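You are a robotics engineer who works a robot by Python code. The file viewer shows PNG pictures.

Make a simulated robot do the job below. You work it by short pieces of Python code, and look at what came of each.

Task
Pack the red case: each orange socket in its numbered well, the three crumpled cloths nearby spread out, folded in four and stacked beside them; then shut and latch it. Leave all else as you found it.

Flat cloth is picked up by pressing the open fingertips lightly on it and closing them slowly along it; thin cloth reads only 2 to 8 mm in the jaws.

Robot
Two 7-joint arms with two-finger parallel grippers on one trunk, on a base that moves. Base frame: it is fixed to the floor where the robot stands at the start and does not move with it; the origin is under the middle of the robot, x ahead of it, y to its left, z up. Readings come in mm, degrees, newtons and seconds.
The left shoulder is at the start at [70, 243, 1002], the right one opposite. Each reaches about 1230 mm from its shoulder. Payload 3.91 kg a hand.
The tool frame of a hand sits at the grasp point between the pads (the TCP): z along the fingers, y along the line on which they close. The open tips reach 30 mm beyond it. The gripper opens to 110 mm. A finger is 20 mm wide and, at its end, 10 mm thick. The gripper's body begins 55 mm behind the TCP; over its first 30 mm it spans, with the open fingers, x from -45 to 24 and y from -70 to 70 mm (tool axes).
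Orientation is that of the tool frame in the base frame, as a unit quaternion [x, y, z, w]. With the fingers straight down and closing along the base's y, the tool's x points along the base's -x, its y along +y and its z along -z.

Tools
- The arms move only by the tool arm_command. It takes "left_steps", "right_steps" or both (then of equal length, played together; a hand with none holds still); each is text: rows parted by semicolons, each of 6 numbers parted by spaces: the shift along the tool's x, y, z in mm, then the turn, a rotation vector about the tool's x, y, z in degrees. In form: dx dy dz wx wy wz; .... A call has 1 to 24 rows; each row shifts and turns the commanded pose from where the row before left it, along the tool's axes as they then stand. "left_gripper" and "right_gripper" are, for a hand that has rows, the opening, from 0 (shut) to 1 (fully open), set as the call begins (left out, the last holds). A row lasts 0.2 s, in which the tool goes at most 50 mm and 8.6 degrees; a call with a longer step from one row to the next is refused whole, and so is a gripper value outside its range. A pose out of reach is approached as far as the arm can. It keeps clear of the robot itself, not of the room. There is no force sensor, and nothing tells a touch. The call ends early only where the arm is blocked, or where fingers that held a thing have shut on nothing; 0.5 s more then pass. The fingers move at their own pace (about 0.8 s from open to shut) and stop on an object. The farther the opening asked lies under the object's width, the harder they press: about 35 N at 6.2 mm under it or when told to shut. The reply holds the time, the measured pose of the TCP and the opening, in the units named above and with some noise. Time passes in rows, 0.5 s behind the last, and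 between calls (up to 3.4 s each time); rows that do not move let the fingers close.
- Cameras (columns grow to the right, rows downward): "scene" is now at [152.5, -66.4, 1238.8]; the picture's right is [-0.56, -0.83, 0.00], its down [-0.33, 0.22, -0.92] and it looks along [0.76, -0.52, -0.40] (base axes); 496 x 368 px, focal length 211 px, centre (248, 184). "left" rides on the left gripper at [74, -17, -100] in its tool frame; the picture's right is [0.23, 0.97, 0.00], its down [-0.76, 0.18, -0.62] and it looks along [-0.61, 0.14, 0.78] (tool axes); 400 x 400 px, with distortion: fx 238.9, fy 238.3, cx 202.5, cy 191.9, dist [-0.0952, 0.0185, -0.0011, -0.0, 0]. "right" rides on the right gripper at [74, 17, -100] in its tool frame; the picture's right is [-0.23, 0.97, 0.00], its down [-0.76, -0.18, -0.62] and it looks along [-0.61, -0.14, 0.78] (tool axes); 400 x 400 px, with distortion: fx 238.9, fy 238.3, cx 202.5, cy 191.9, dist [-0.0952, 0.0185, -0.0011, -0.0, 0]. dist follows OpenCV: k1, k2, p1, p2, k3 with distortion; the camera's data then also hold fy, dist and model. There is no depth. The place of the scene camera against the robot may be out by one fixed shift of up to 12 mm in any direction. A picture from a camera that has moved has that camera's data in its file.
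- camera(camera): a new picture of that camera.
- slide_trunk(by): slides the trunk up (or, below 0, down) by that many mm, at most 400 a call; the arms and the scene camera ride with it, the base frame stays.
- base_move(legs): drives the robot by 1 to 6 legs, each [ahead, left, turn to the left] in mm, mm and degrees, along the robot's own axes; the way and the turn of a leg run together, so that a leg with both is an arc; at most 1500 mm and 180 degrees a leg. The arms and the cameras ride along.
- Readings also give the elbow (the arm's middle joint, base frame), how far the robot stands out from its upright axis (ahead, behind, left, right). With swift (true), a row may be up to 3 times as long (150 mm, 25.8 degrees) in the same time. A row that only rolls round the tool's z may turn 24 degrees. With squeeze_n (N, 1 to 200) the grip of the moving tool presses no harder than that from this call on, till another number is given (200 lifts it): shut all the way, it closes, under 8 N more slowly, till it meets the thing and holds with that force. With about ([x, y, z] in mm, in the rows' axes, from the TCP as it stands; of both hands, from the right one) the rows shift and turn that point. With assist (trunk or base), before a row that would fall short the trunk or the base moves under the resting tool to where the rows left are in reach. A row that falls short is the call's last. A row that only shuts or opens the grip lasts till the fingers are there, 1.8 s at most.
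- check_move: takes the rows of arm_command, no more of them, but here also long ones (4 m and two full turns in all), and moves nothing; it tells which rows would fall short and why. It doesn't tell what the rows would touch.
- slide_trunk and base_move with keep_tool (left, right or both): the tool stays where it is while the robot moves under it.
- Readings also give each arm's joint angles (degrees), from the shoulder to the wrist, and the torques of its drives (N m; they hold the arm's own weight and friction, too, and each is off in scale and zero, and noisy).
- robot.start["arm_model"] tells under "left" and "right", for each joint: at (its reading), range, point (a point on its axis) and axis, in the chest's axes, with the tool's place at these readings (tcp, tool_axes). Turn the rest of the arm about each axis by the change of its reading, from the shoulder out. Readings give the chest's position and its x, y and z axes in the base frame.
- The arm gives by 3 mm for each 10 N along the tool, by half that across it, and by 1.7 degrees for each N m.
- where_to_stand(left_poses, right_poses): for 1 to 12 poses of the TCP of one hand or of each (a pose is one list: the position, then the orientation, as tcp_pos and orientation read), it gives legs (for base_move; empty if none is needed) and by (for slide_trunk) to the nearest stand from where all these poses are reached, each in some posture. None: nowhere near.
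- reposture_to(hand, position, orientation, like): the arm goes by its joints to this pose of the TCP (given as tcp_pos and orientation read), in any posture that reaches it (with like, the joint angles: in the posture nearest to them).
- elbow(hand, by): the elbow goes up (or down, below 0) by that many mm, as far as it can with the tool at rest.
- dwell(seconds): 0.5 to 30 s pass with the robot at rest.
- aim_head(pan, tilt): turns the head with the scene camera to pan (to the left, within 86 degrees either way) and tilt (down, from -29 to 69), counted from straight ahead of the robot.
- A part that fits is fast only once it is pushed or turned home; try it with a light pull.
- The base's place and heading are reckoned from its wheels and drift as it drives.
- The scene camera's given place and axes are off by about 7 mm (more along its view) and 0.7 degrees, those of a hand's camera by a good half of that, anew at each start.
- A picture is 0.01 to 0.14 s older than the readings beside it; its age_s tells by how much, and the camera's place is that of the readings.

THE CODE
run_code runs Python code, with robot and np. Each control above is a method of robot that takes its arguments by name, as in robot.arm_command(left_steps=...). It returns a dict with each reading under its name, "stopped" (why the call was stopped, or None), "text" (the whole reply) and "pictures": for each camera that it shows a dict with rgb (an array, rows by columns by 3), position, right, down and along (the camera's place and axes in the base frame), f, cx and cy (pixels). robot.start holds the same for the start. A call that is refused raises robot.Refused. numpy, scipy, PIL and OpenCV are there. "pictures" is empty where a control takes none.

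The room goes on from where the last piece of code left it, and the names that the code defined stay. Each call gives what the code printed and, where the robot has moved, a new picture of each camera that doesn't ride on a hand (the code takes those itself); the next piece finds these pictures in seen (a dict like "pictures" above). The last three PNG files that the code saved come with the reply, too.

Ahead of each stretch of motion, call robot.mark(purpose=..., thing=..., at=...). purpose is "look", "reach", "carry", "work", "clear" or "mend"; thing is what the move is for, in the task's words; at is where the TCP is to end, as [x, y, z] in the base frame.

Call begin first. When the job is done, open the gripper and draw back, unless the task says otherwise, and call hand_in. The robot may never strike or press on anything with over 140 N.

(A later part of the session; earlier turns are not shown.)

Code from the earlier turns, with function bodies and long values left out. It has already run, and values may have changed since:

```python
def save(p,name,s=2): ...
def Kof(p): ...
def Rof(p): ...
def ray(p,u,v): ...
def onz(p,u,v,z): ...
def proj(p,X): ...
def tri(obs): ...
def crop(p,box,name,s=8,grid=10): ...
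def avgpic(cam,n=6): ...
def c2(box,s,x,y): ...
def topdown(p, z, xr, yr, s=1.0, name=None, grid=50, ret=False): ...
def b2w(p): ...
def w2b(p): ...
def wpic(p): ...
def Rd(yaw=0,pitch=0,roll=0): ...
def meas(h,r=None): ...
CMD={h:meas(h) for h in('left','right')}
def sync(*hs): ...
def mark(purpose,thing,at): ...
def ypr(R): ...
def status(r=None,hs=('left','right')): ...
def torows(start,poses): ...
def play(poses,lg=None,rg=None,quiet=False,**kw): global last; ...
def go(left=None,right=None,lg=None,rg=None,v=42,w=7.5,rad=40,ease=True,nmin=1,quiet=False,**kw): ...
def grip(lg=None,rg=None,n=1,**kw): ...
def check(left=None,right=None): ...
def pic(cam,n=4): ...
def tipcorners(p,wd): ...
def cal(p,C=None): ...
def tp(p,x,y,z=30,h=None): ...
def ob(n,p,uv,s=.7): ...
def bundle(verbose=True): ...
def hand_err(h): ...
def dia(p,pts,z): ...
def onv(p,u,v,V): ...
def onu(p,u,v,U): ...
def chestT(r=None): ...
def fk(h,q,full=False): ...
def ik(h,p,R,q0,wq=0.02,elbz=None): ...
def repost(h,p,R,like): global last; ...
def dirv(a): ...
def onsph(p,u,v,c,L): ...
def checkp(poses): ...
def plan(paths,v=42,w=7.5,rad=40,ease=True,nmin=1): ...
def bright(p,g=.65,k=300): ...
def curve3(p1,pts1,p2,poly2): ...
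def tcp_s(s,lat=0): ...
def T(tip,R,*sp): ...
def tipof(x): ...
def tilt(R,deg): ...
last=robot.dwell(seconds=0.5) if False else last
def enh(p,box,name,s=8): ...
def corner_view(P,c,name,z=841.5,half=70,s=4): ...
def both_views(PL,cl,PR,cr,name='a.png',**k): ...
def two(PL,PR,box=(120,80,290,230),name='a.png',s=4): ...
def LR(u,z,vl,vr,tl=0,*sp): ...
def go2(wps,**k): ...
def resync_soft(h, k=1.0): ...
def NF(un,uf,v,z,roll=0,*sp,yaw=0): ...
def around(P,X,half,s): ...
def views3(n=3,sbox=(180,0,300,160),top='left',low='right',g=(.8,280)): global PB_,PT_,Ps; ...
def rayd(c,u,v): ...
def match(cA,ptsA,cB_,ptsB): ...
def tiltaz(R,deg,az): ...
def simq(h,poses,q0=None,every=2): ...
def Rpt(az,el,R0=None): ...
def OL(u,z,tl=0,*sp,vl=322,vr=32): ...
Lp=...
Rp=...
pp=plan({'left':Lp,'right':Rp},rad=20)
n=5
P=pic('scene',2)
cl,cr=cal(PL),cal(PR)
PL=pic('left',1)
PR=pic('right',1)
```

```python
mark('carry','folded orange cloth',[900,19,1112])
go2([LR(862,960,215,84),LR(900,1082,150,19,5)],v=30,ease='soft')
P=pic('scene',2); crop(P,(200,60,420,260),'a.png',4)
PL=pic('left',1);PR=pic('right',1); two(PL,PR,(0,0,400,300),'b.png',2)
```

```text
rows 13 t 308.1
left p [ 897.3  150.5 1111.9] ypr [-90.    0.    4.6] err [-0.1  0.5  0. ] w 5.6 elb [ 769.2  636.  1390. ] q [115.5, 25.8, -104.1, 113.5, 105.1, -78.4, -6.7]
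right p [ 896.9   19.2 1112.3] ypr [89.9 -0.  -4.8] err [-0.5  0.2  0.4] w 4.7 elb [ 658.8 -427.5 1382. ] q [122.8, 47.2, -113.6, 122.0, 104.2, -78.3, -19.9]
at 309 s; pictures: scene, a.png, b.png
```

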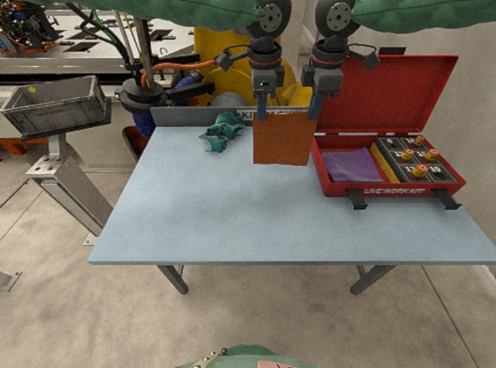

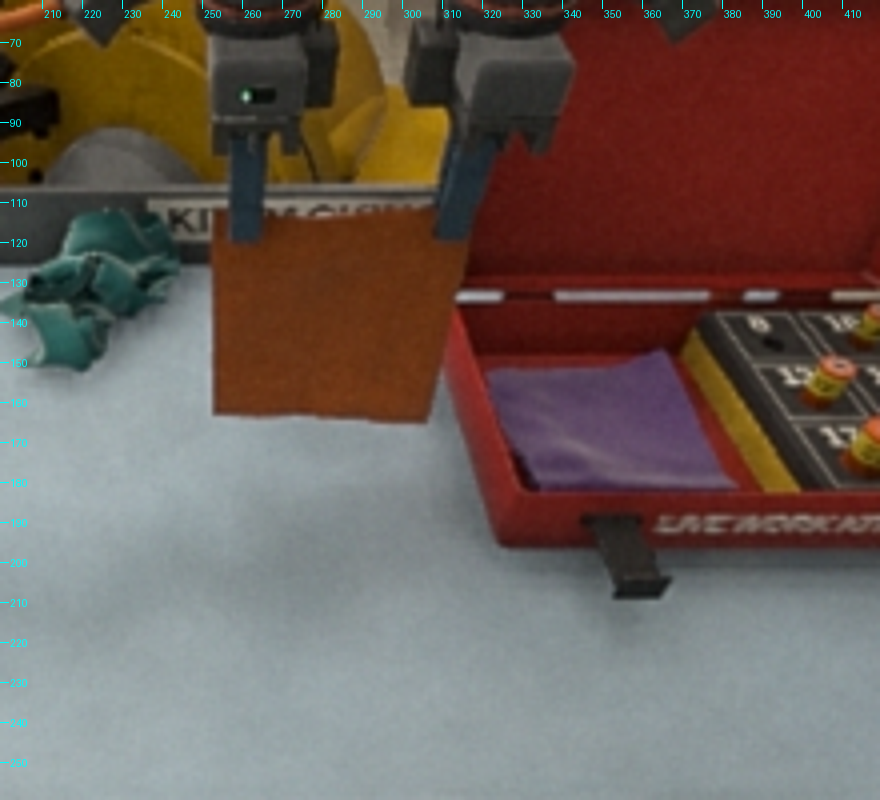

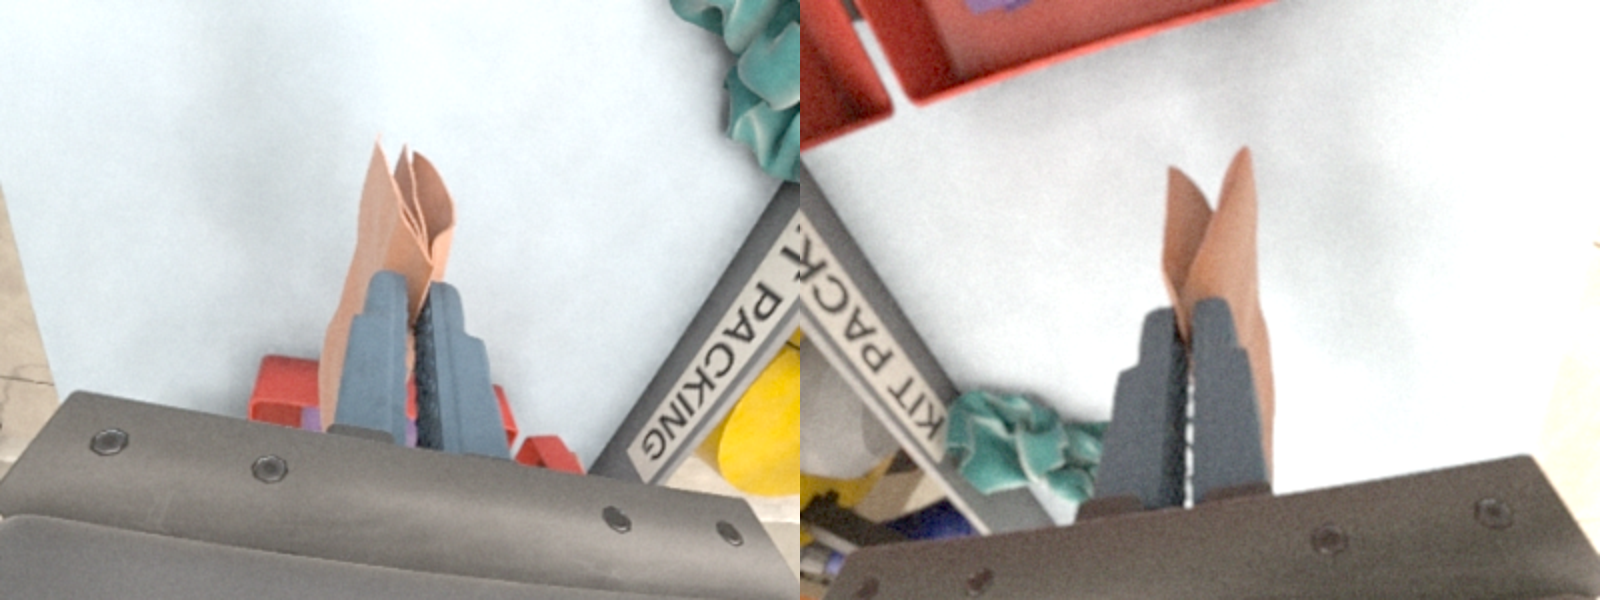

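```python
P=pic('scene',2); c=cal(P); print(np.round(onu(c,253,163,893)),np.round(onu(c,306,165,893)))
mark('carry','folded orange cloth',LR(1054,1030,-117,-248,20)[1][0])
go2([LR(985,1085,-110,-241,15),LR(1054,1030,-117,-248,20)],v=30,ease='soft')
P=pic('scene',2); crop(P,(280,60,440,220),'a.png',5)
PL=pic('left',2);PR=pic('right',2); two(PL,PR,(0,0,400,300),'b.png',2)
```

```text
[893. 168. 927.] [893.   0. 918.]
rows 16 t 312.9
left p [1043.6 -116.4 1058.2] ypr [-90.    0.1  19.8] err [-0.1  0.6  0. ] w 5.6 elb [ 822.6  356.4 1357. ] q [110.2, -4.3, -108.3, 79.3, 93.3, -71.4, -7.2]
right p [1042.4 -248.6 1058.9] ypr [ 89.9  -0.1 -19.8] err [-1.4 -0.6  0.7] w 4.7 elb [ 558.7 -529.  1294. ] q [119.3, 64.7, -119.6, 107.3, 86.7, -68.7, -47.2]
at 314 s; pictures: scene, a.png, b.png
```

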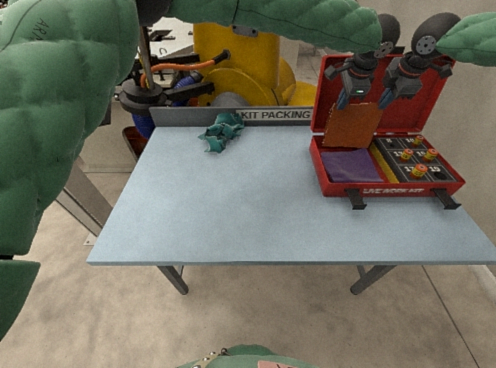

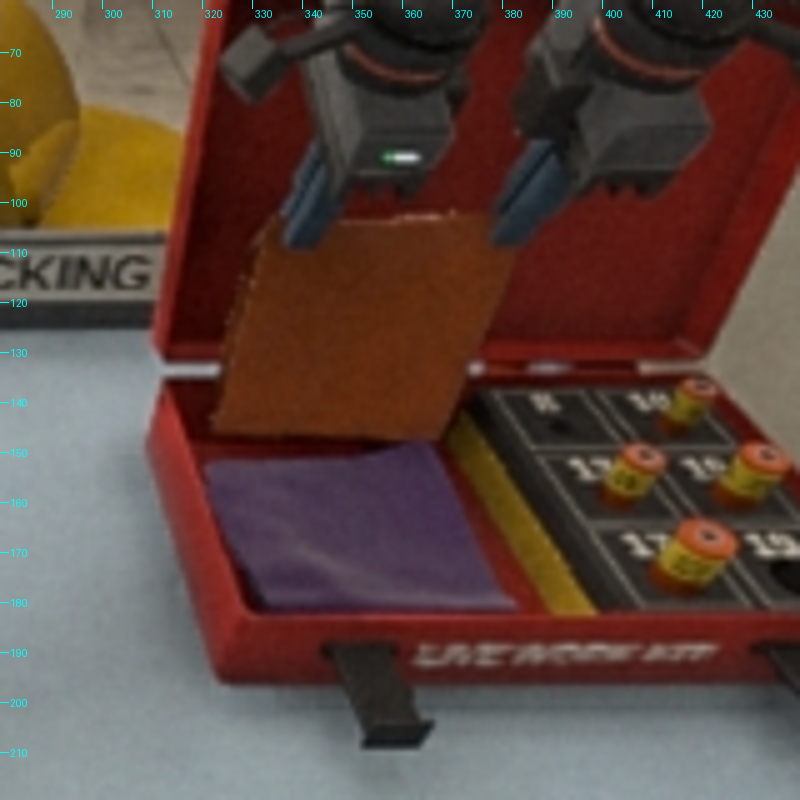

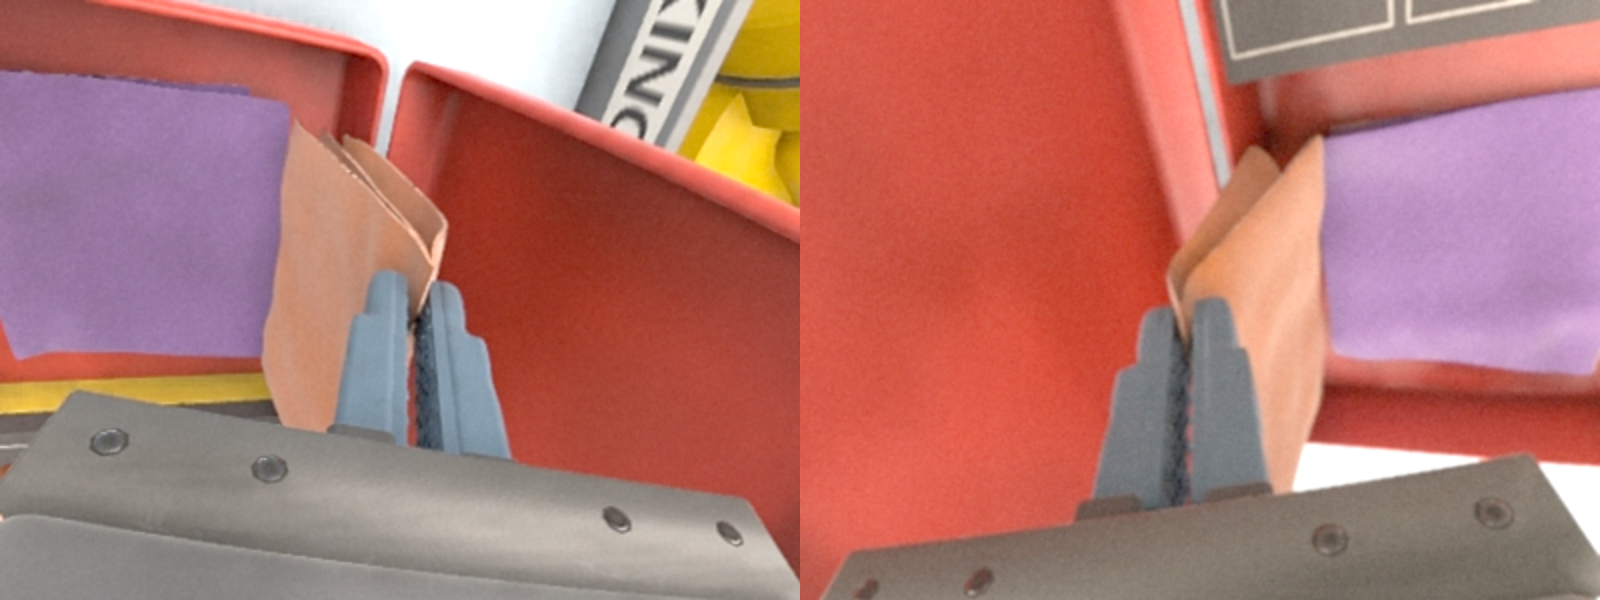

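```python
c,cl,cr=cal(P),cal(PL),cal(PR)
print('orange L',tri([(c,322,145.5),(cl,147.5,60)]))
print('orange R',tri([(c,368,147.5),(cr,261,67)]))
print('purple far L',tri([(c,320.5,152),(cl,144,51),(cr,268,177)]))
print('purple far R',tri([(c,365,148),(cr,263,69)]))
print('purple near R',tri([(c,383,180),(cl,10,180)]))
print('purple near L',onz(cr,397,187,852))
print('purple lower far L',onz(cl,124,44,846))
crop(PL,(100,20,240,200),'a.png',5);crop(PR,(180,40,320,220),'b.png',5)
```

```text
orange L (array([1041.4, -100. ,  879.5]), [2.1, 2.1])
orange R (array([1031.1, -264.7,  878.8]), [1.9, 1.9])
purple far L (array([1040.3,  -99.2,  849.8]), [0.3, 1.1, 0.9])
purple far R (array([1032.3, -258.8,  873.1]), [1.1, 1.1])
purple near R (array([ 880.9, -266.7,  860.9]), [0.6, 0.6])
purple near L [868.8 -89.3 852. ]
purple lower far L [1019.9  -96.1  846. ]
at 314 s; pictures: a.png, b.png
```

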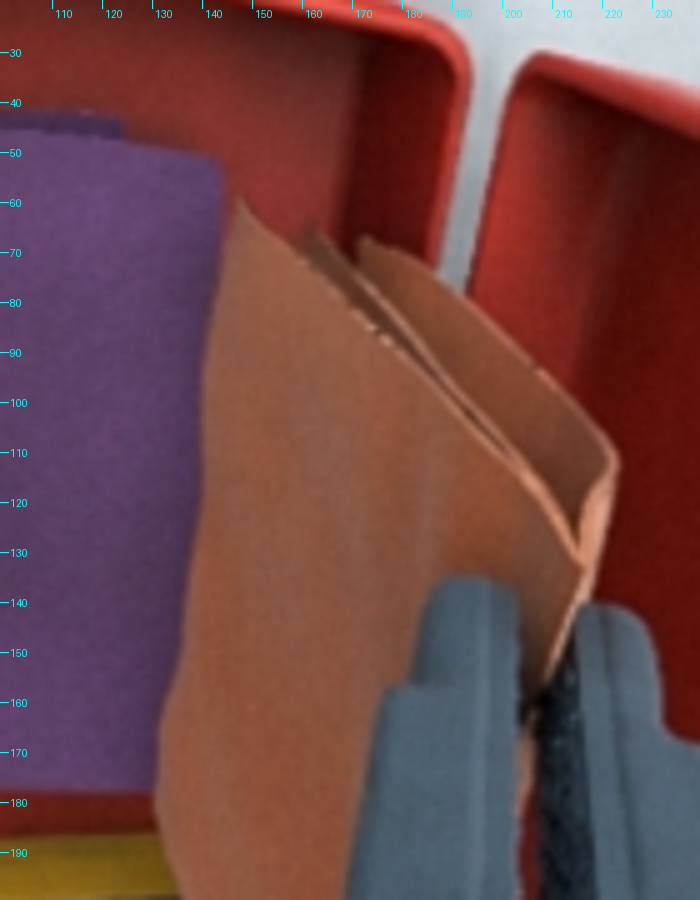

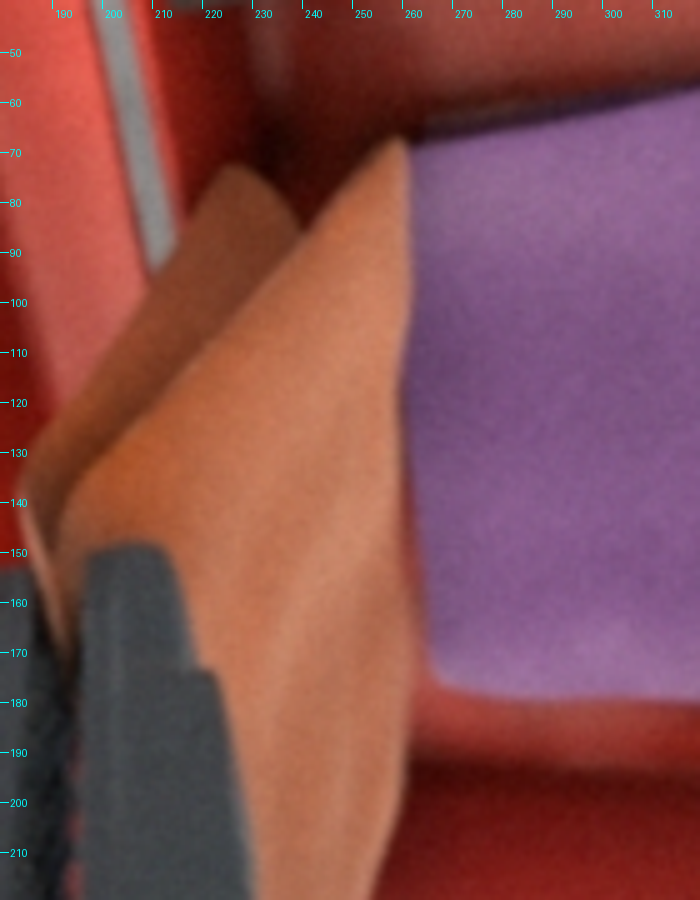

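```python
def LR2(u,zl,zr,vl,vr,tl=0,*sp): return (LR(u,zl,vl,vr,tl,*sp)[0],LR(u,zr,vl,vr,tl,*sp)[1])
VL,VR=-117,-248
wps=[LR2(1053,1010,1022,VL,VR,20,10),LR2(1018,991,1004,VL,VR,20,18),LR2(974,949,960,VL,VR,20,24),LR2(890,867,873,VL,VR,20,24)]
mark('carry','folded orange cloth',wps[-1][1][0])
go2(wps,rad=12)
P=pic('scene',2); crop(P,(280,60,440,220),'a.png',5)
PL=pic('left',2);PR=pic('right',2); two(PL,PR,(0,0,400,300),'b.png',2)
```

```text
rows 13 t 317.7
left p [ 879.7 -116.8  896. ] ypr [-90.    0.1  19.9] err [-0.   0.2  0.8] w 5.6 elb [ 831.8  333.1 1312. ] q [105.7, -7.0, -115.3, 98.3, 81.0, -65.9, 18.0]
right p [ 878.  -248.3  902.5] ypr [ 89.9  -0.1 -19.9] err [-1.7 -0.3  1.3] w 4.7 elb [ 454.6 -580.7 1207. ] q [109.2, 79.1, -122.9, 127.4, 67.2, -64.2, -35.7]
at 318 s; pictures: scene, a.png, b.png
```

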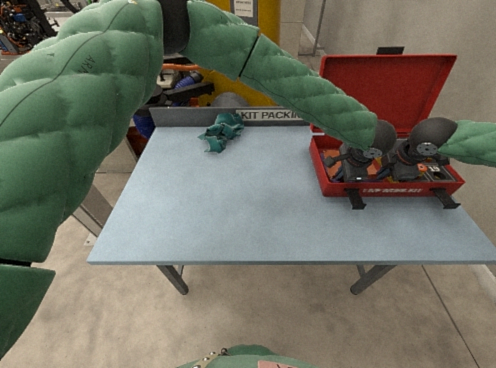

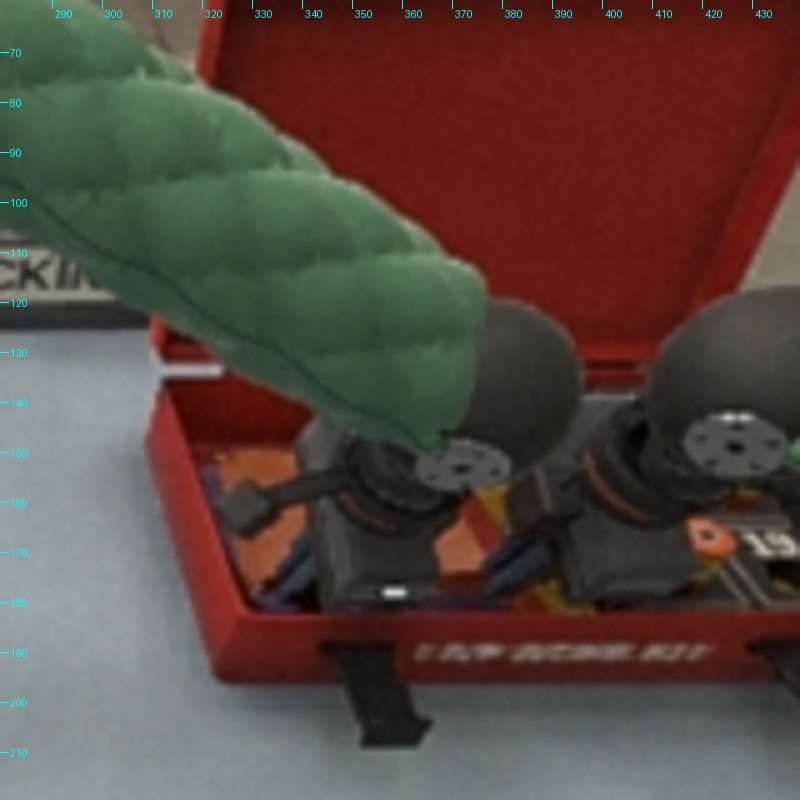

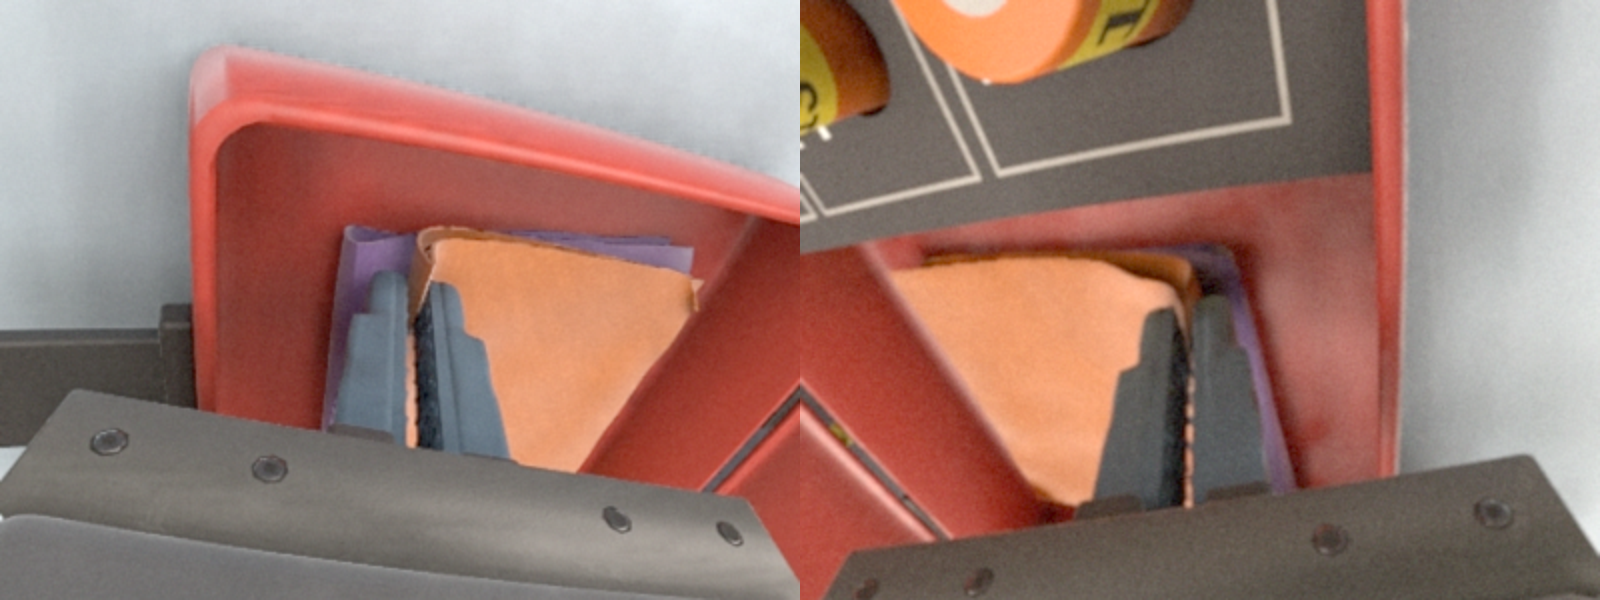

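```python
mark('clear','folded orange cloth',LR(900,1000,VL,VR)[1][0])
grip(lg=24,rg=24,squeeze_n=200)
go2([LR2(875,884,890,VL,VR,16,12),LR2(871,935,938,VL,VR,8,25),LR(900,1000,VL,VR)],rad=15)
P=pic('scene',2); crop(P,(280,60,440,220),'a.png',5)
PL=pic('left',2);PR=pic('right',2); two(PL,PR,(0,0,400,300),'b.png',2)
```

```text
rows 1 t 318.4
left p [ 879.9 -116.6  896.3] ypr [-90.    0.1  19.9] err [0.2 0.4 1.1] w 23.6 elb [ 831.9  334.1 1312. ] q [105.7, -7.0, -115.2, 98.3, 81.1, -65.9, 17.9]
right p [ 879.2 -248.2  902.7] ypr [ 89.9   0.1 -19.7] err [-0.5 -0.2  1.5] w 23.6 elb [ 455.7 -579.9 1207. ] q [109.2, 79.0, -122.8, 127.2, 67.4, -64.1, -35.8]
rows 7 t 320.2
left p [ 900.3 -117.6 1031.3] ypr [-90.2  -0.1  -0.2] err [ 0.3 -0.6  1.3] w 23.6 elb [ 834.1  376.2 1326. ] q [106.4, -2.2, -102.5, 89.6, 106.6, -77.4, -2.6]
right p [ 898.9 -248.7 1031.6] ypr [89.8  0.3  0.1] err [-1.1 -0.7  1.6] w 23.6 elb [ 501.5 -560.3 1256. ] q [117.4, 72.6, -116.1, 117.8, 96.9, -86.2, -46.2]
at 320 s; pictures: scene, a.png, b.png
```

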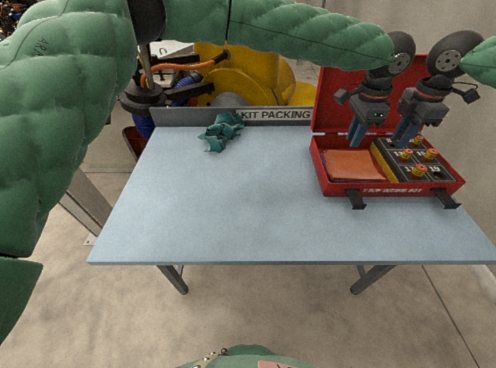

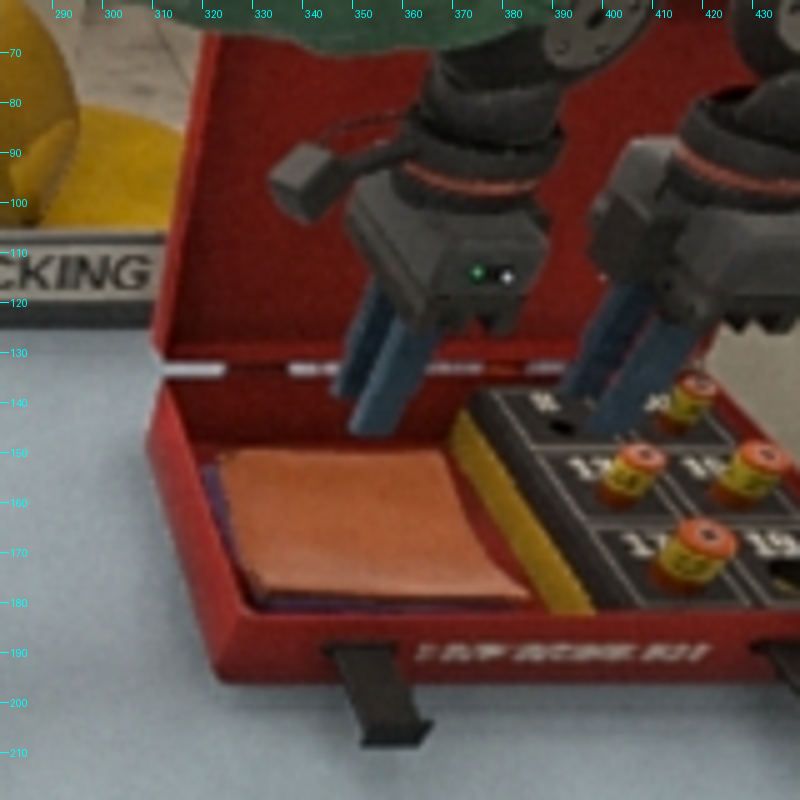

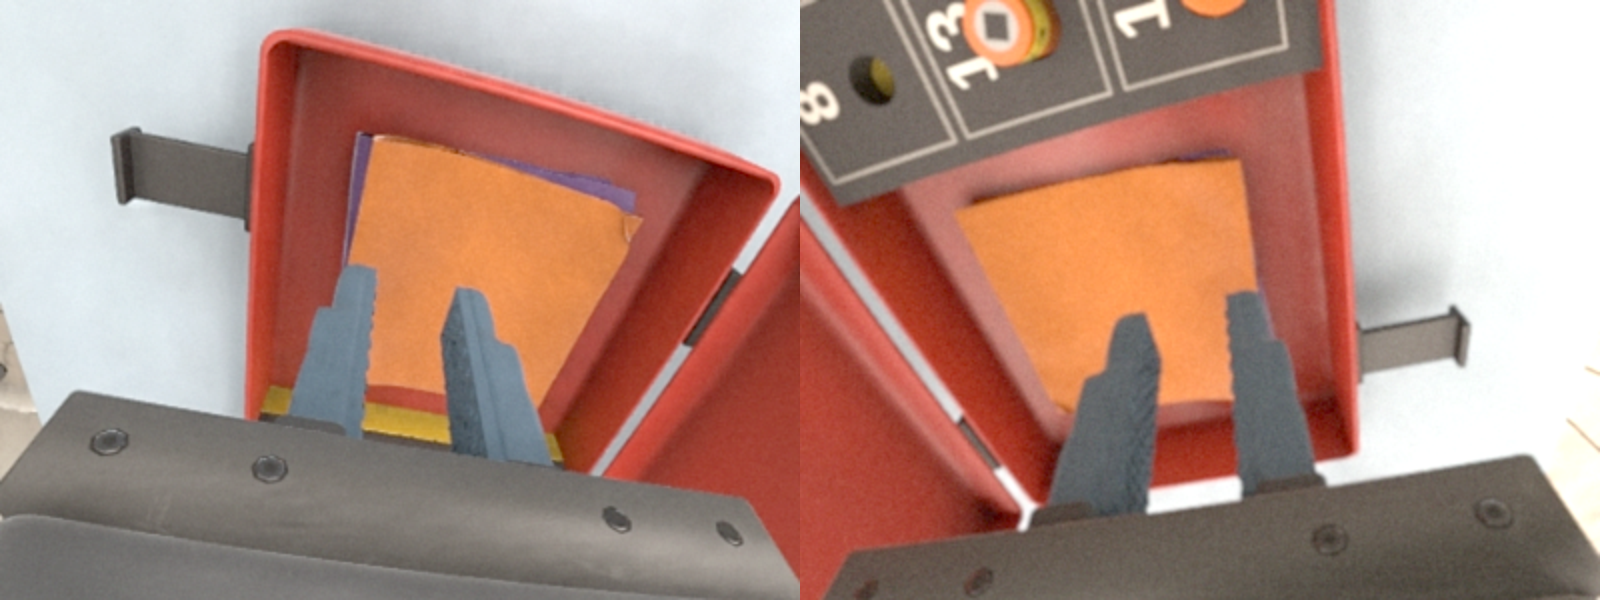

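```python
c,cl,cr=cal(P),cal(PL),cal(PR)
print('near L',tri([(c,330.5,176.5),(cl,187,68)]),'far L',tri([(c,324,150.5),(cl,321,108)]))
print('near R',tri([(c,385,178),(cr,220,79)]),'far R',tri([(c,368,150),(cr,78,105)]))
Lp=[T((990,150,1030),Rd(-48)),T((1120,350,1000),Rd(-8)),T((1158,386,935),Rd(0))]
pp=plan({'left':Lp},v=46); print(len(pp['left'])); checkp(pp)
mark('reach','free corner of the green cloth',Lp[-1][0])
play(pp,lg=38)
PL=pic('left',3); crop(bright(PL),(40,20,360,260),'a.png',3)
topdown(cal(PL),841,(1040,1250),(250,460),4,'b.png',20)
```

```text
near L (array([879.8, -93.3, 877.9]), [4.9, 4.9]) far L (array([1039.3, -109. ,  857.5]), [1.7, 1.7])
near R (array([ 871.9, -261.8,  877.8]), [0.9, 0.9]) far R (array([1029.2, -271. ,  866.3]), [0.1, 0.1])
15
every row is in reach
rows 15 t 324.2
left p [1159.1  385.5  964. ] ypr [-0. -0.  0.] err [ 1.1 -0.5 -1. ] w 37.5 elb [ 773.1  691.9 1297. ] q [106.1, 32.1, -118.4, 81.8, 106.7, -72.7, 43.4]
at 324 s; pictures: scene, a.png, b.png
```

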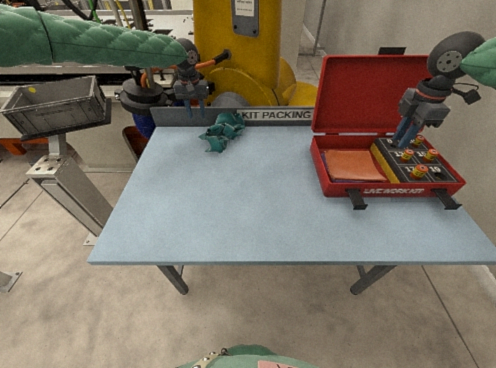

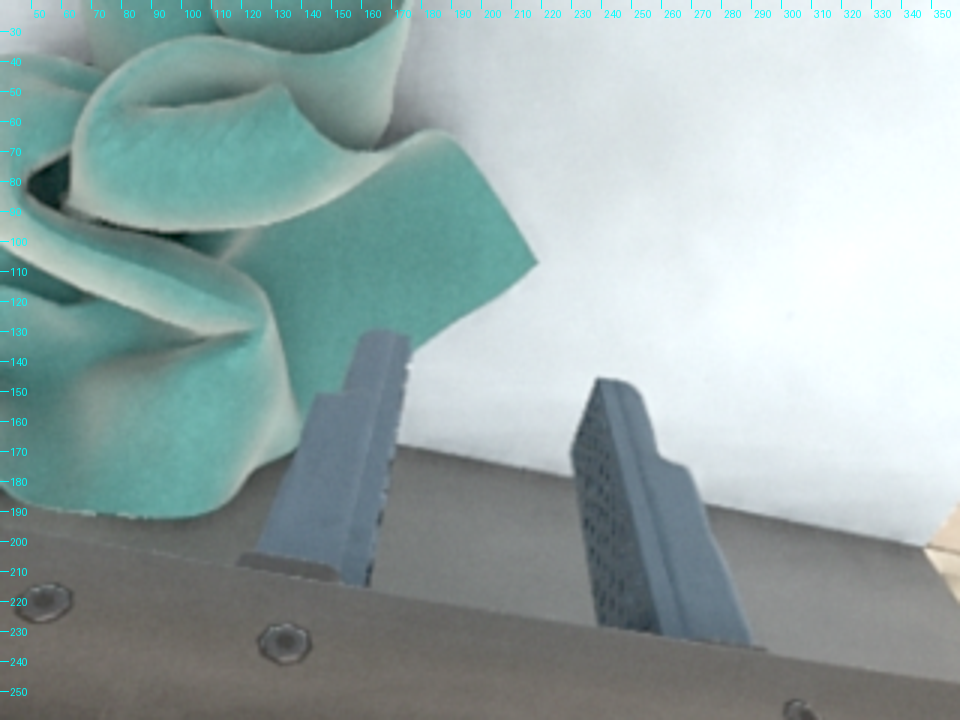

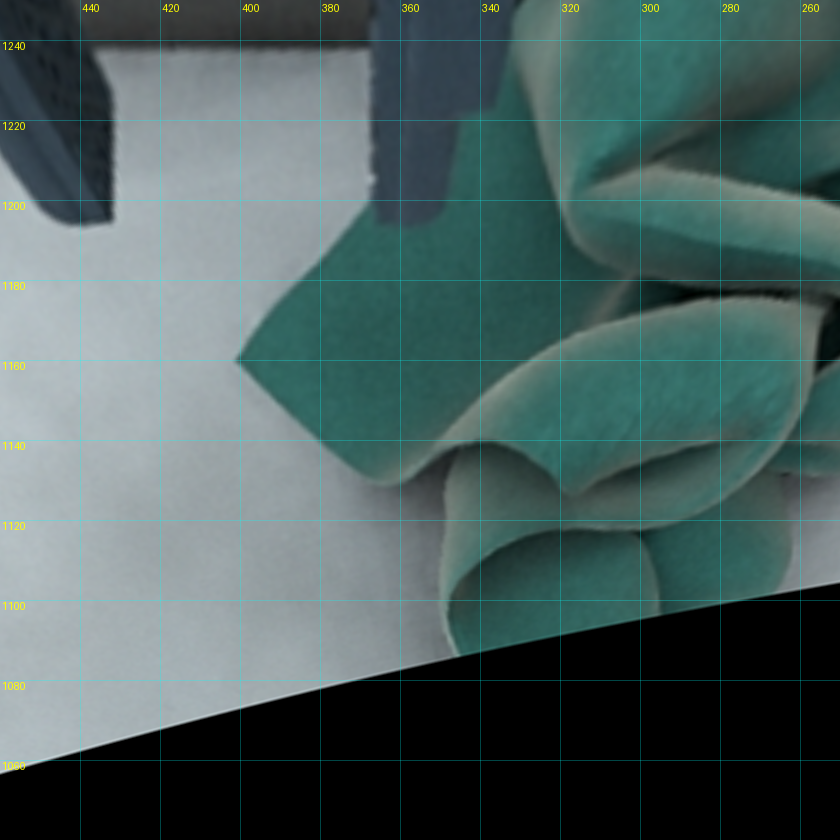

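```python
Rg=Rd(4,0,-1.3)
print(Rg.apply([0,19,0]))
go(left=[T((1160.6,385,858),Rg),T((1160.6,385,838),Rg,8)],v=30,rad=0)
PL=pic('left',1); crop(bright(PL),(100,60,300,220),'a.png',4)
mark('work','free corner of the green cloth',CMD['left'][0])
grip(lg=0,squeeze_n=25)
PL=pic('left',1); crop(bright(PL),(100,60,300,220),'b.png',4)
```

```text
[-1.3 18.9 -0.4]
rows 7 t 325.9
left p [1161.4  385.1  871.1] ypr [ 3.7 -0.2 -1.4] err [ 0.8 -0.5  3.1] w 37.5 elb [ 787.4  685.2 1247. ] q [99.9, 31.1, -119.3, 79.6, 104.5, -66.8, 46.5]
rows 1 t 327.4
left p [1161.7  384.2  871.5] ypr [ 3.7 -0.3 -1.5] err [ 1.1 -1.5  3.5] w 2.5 elb [ 788.1  683.  1249. ] q [100.2, 30.9, -119.8, 79.5, 105.0, -66.6, 46.3]
at 328 s; pictures: scene, a.png, b.png
```

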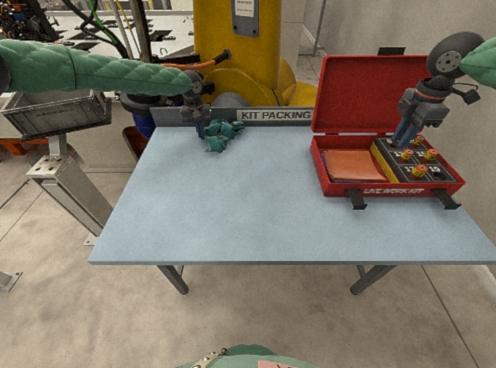

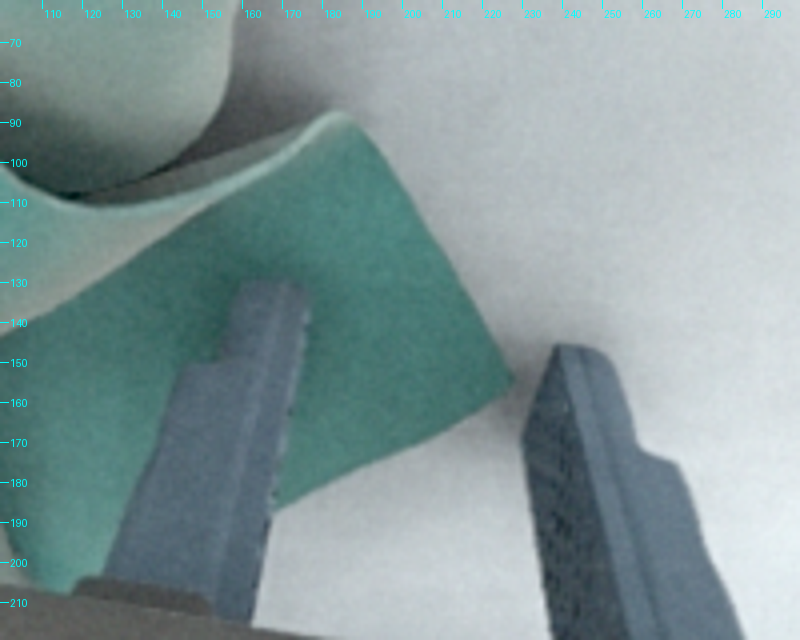

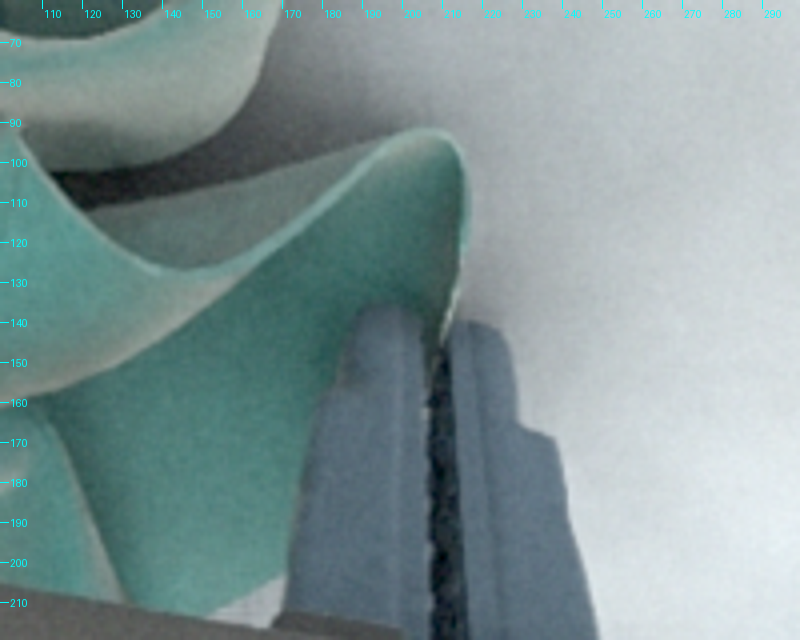

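```python
mark('work','spread the green cloth',[1005,235,1380])
Lp=[T((1155,380,900),Rd(4),25),T((1110,335,1080),Rd(2)),T((1005,235,1350),Rd(0))]
pp=plan({'left':Lp},v=34,ease='soft'); print(len(pp['left'])); checkp(pp)
play(pp)
P=pic('scene',2); crop(P,(170,0,310,170),'a.png',6)
PL=pic('left',1); crop(bright(PL),(80,0,340,220),'b.png',4)
PR=pic('right',1); crop(bright(PR),(0,0,400,400),'c.png',2)
```

```text
22
every row is in reach
rows 22 t 332.6
left p [1007.4  235.2 1378.8] ypr [ 0.1 -0.4 -0.1] err [ 2.4  0.2 -1.2] w 2.5 elb [ 698.8  636.6 1502. ] q [130.7, 26.0, -105.8, 86.5, 125.7, -95.7, 56.9]
at 334 s; pictures: scene, a.png, b.png, c.png
```

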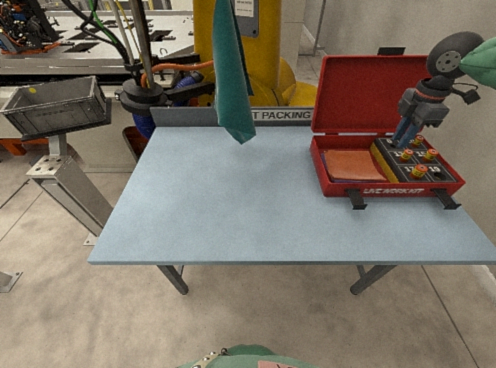

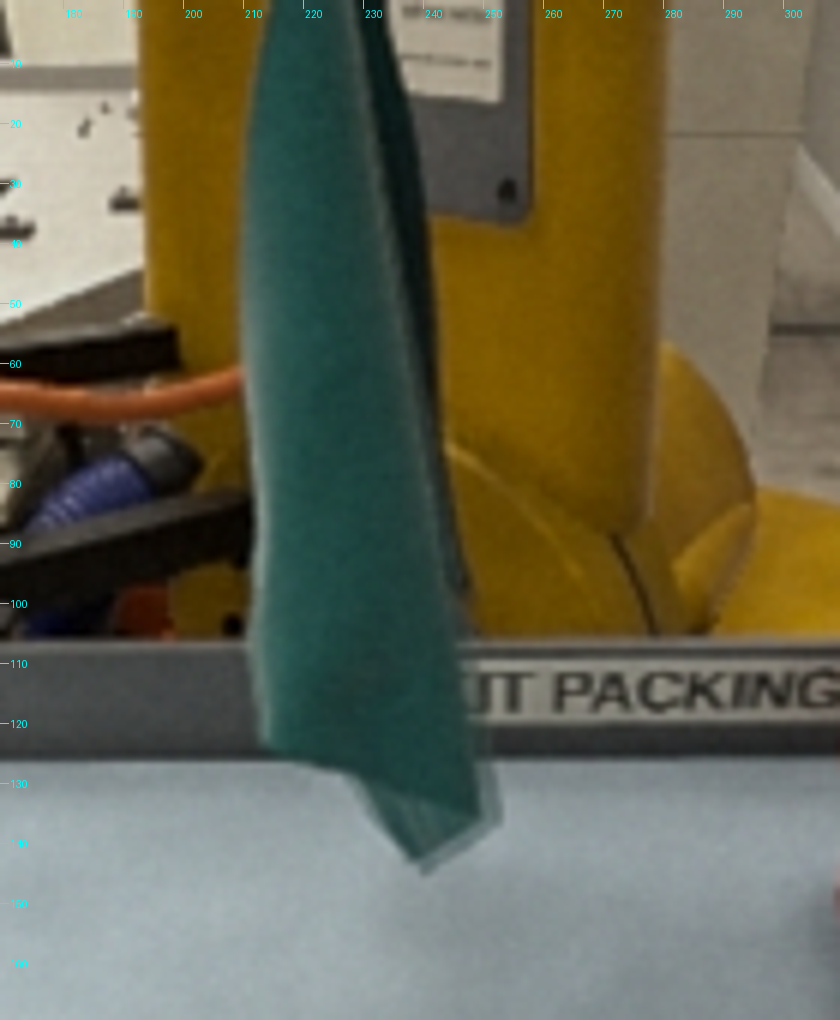

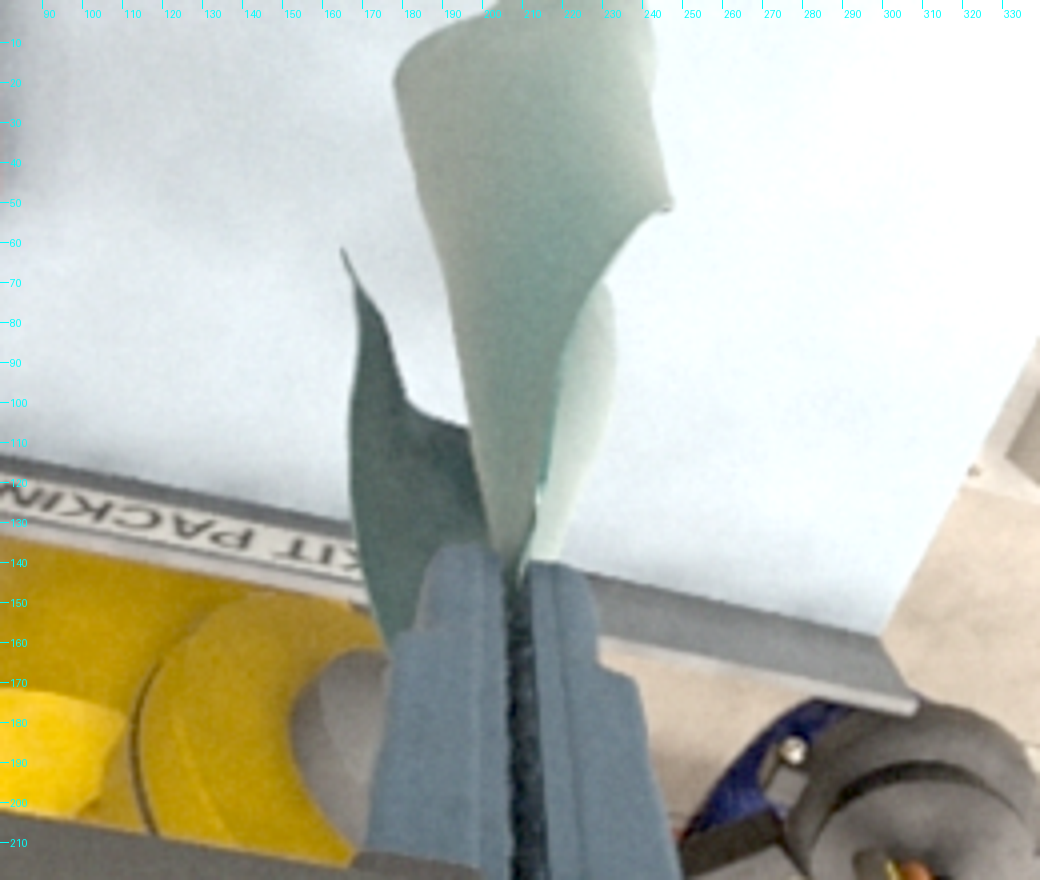

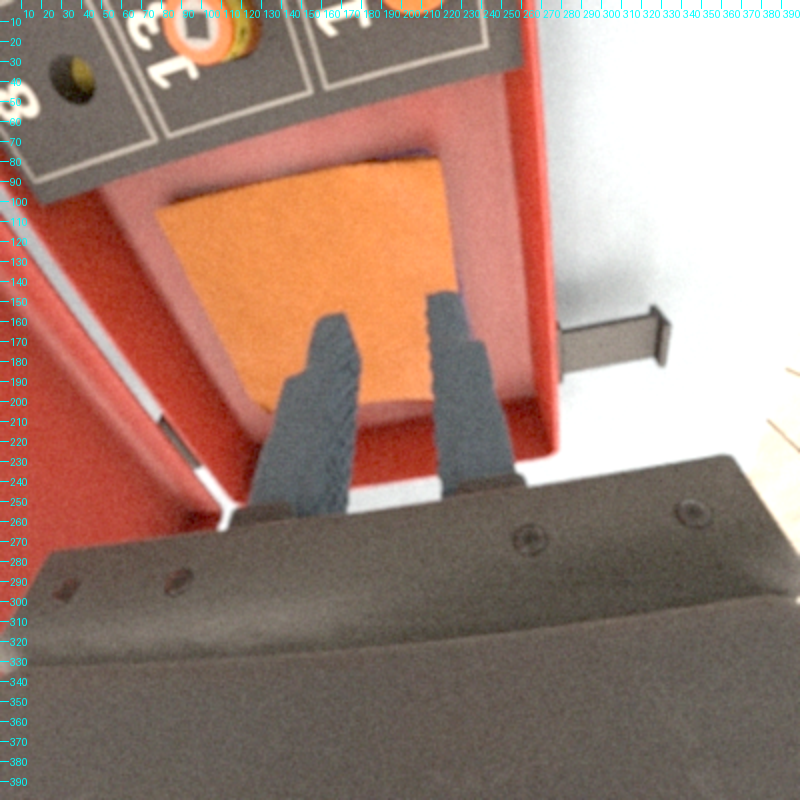

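```python
P=pic('scene',2); crop(bright(P),(180,0,290,160),'a.png',7)
PL=pic('left',2); crop(bright(PL),(130,0,300,180),'b.png',6)
print(last['time_s'])
```

```text
332.6
at 338 s; pictures: a.png, b.png
```

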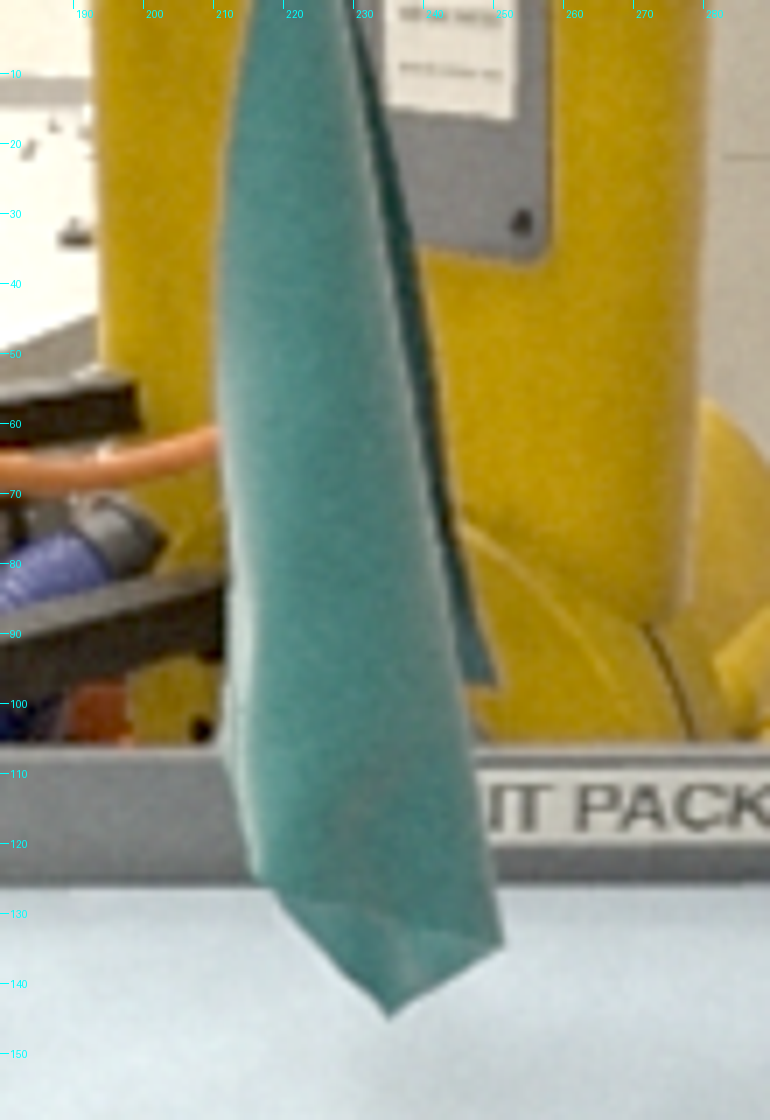

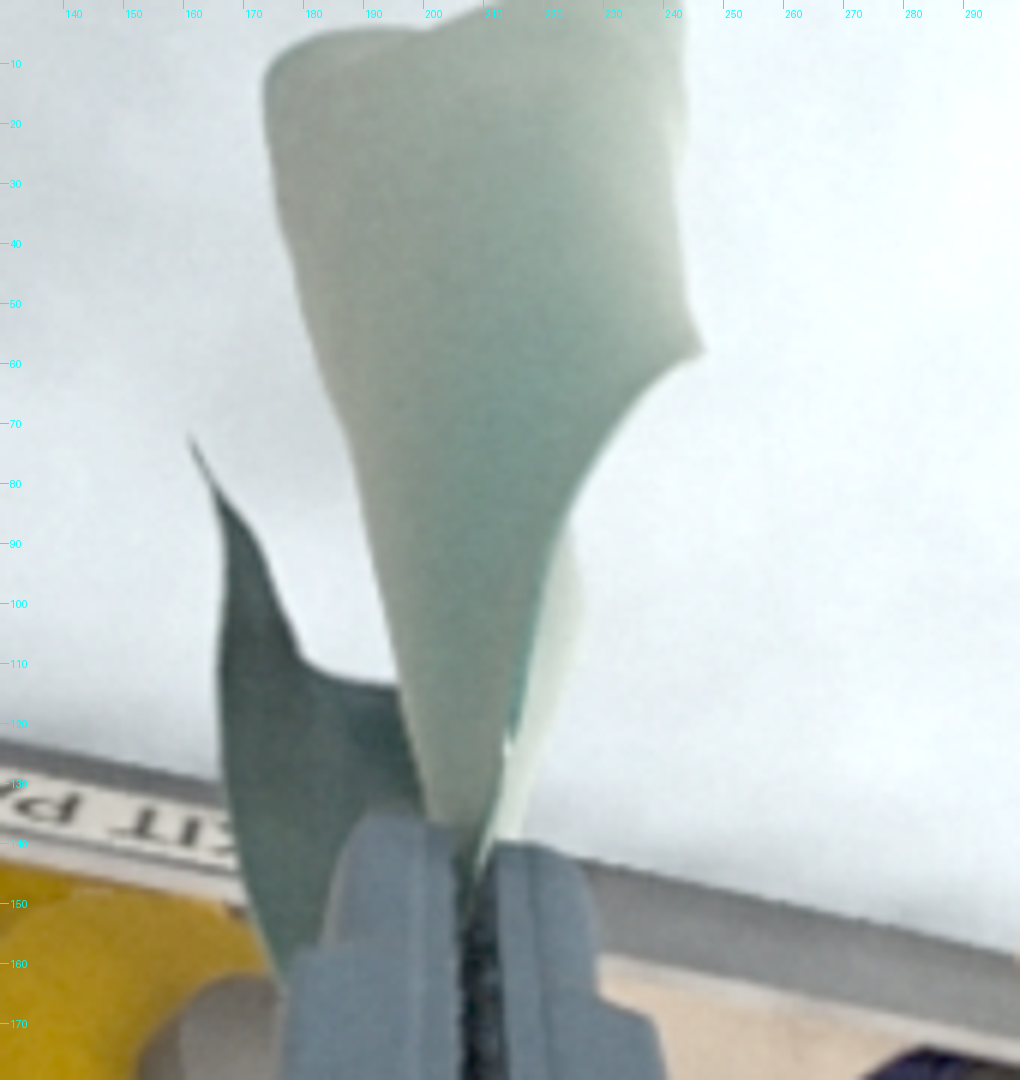

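```python
P=pic('scene',2);PL=pic('left',2); c,cl=cal(P),cal(PL)
crop(bright(P),(225,70,275,140),'a.png',12); crop(bright(PL),(140,0,270,130),'b.png',7)
print('A',tri([(c,250.5,97.5),(cl,160.5,71)]))
print('B',tri([(c,211,106),(cl,247,58)]))
print('near fold',tri([(c,251.5,134.5),(cl,173.5,12)]))
for z in (1060,1040):
    print(z,[np.round(onz(cl,a,b,z)[:2]) for a,b in [(160.5,71),(166,82),(172,90),(179,108),(196,114)]])
```

```text
A (array([1030.3,  172.5, 1072.4]), [1.3, 1.3])
B (array([ 982. ,  294.1, 1071.2]), [5.1, 5.1])
near fold (array([949.3, 171. , 994.5]), [0.0, 0.0])
1060 [array([1033.,  170.]), array([1049.,  181.]), array([1060.,  193.]), array([1088.,  210.]), array([1092.,  242.])]
1040 [array([1038.,  167.]), array([1054.,  179.]), array([1066.,  192.]), array([1096.,  210.]), array([1100.,  243.])]
at 342 s; pictures: a.png, b.png
```

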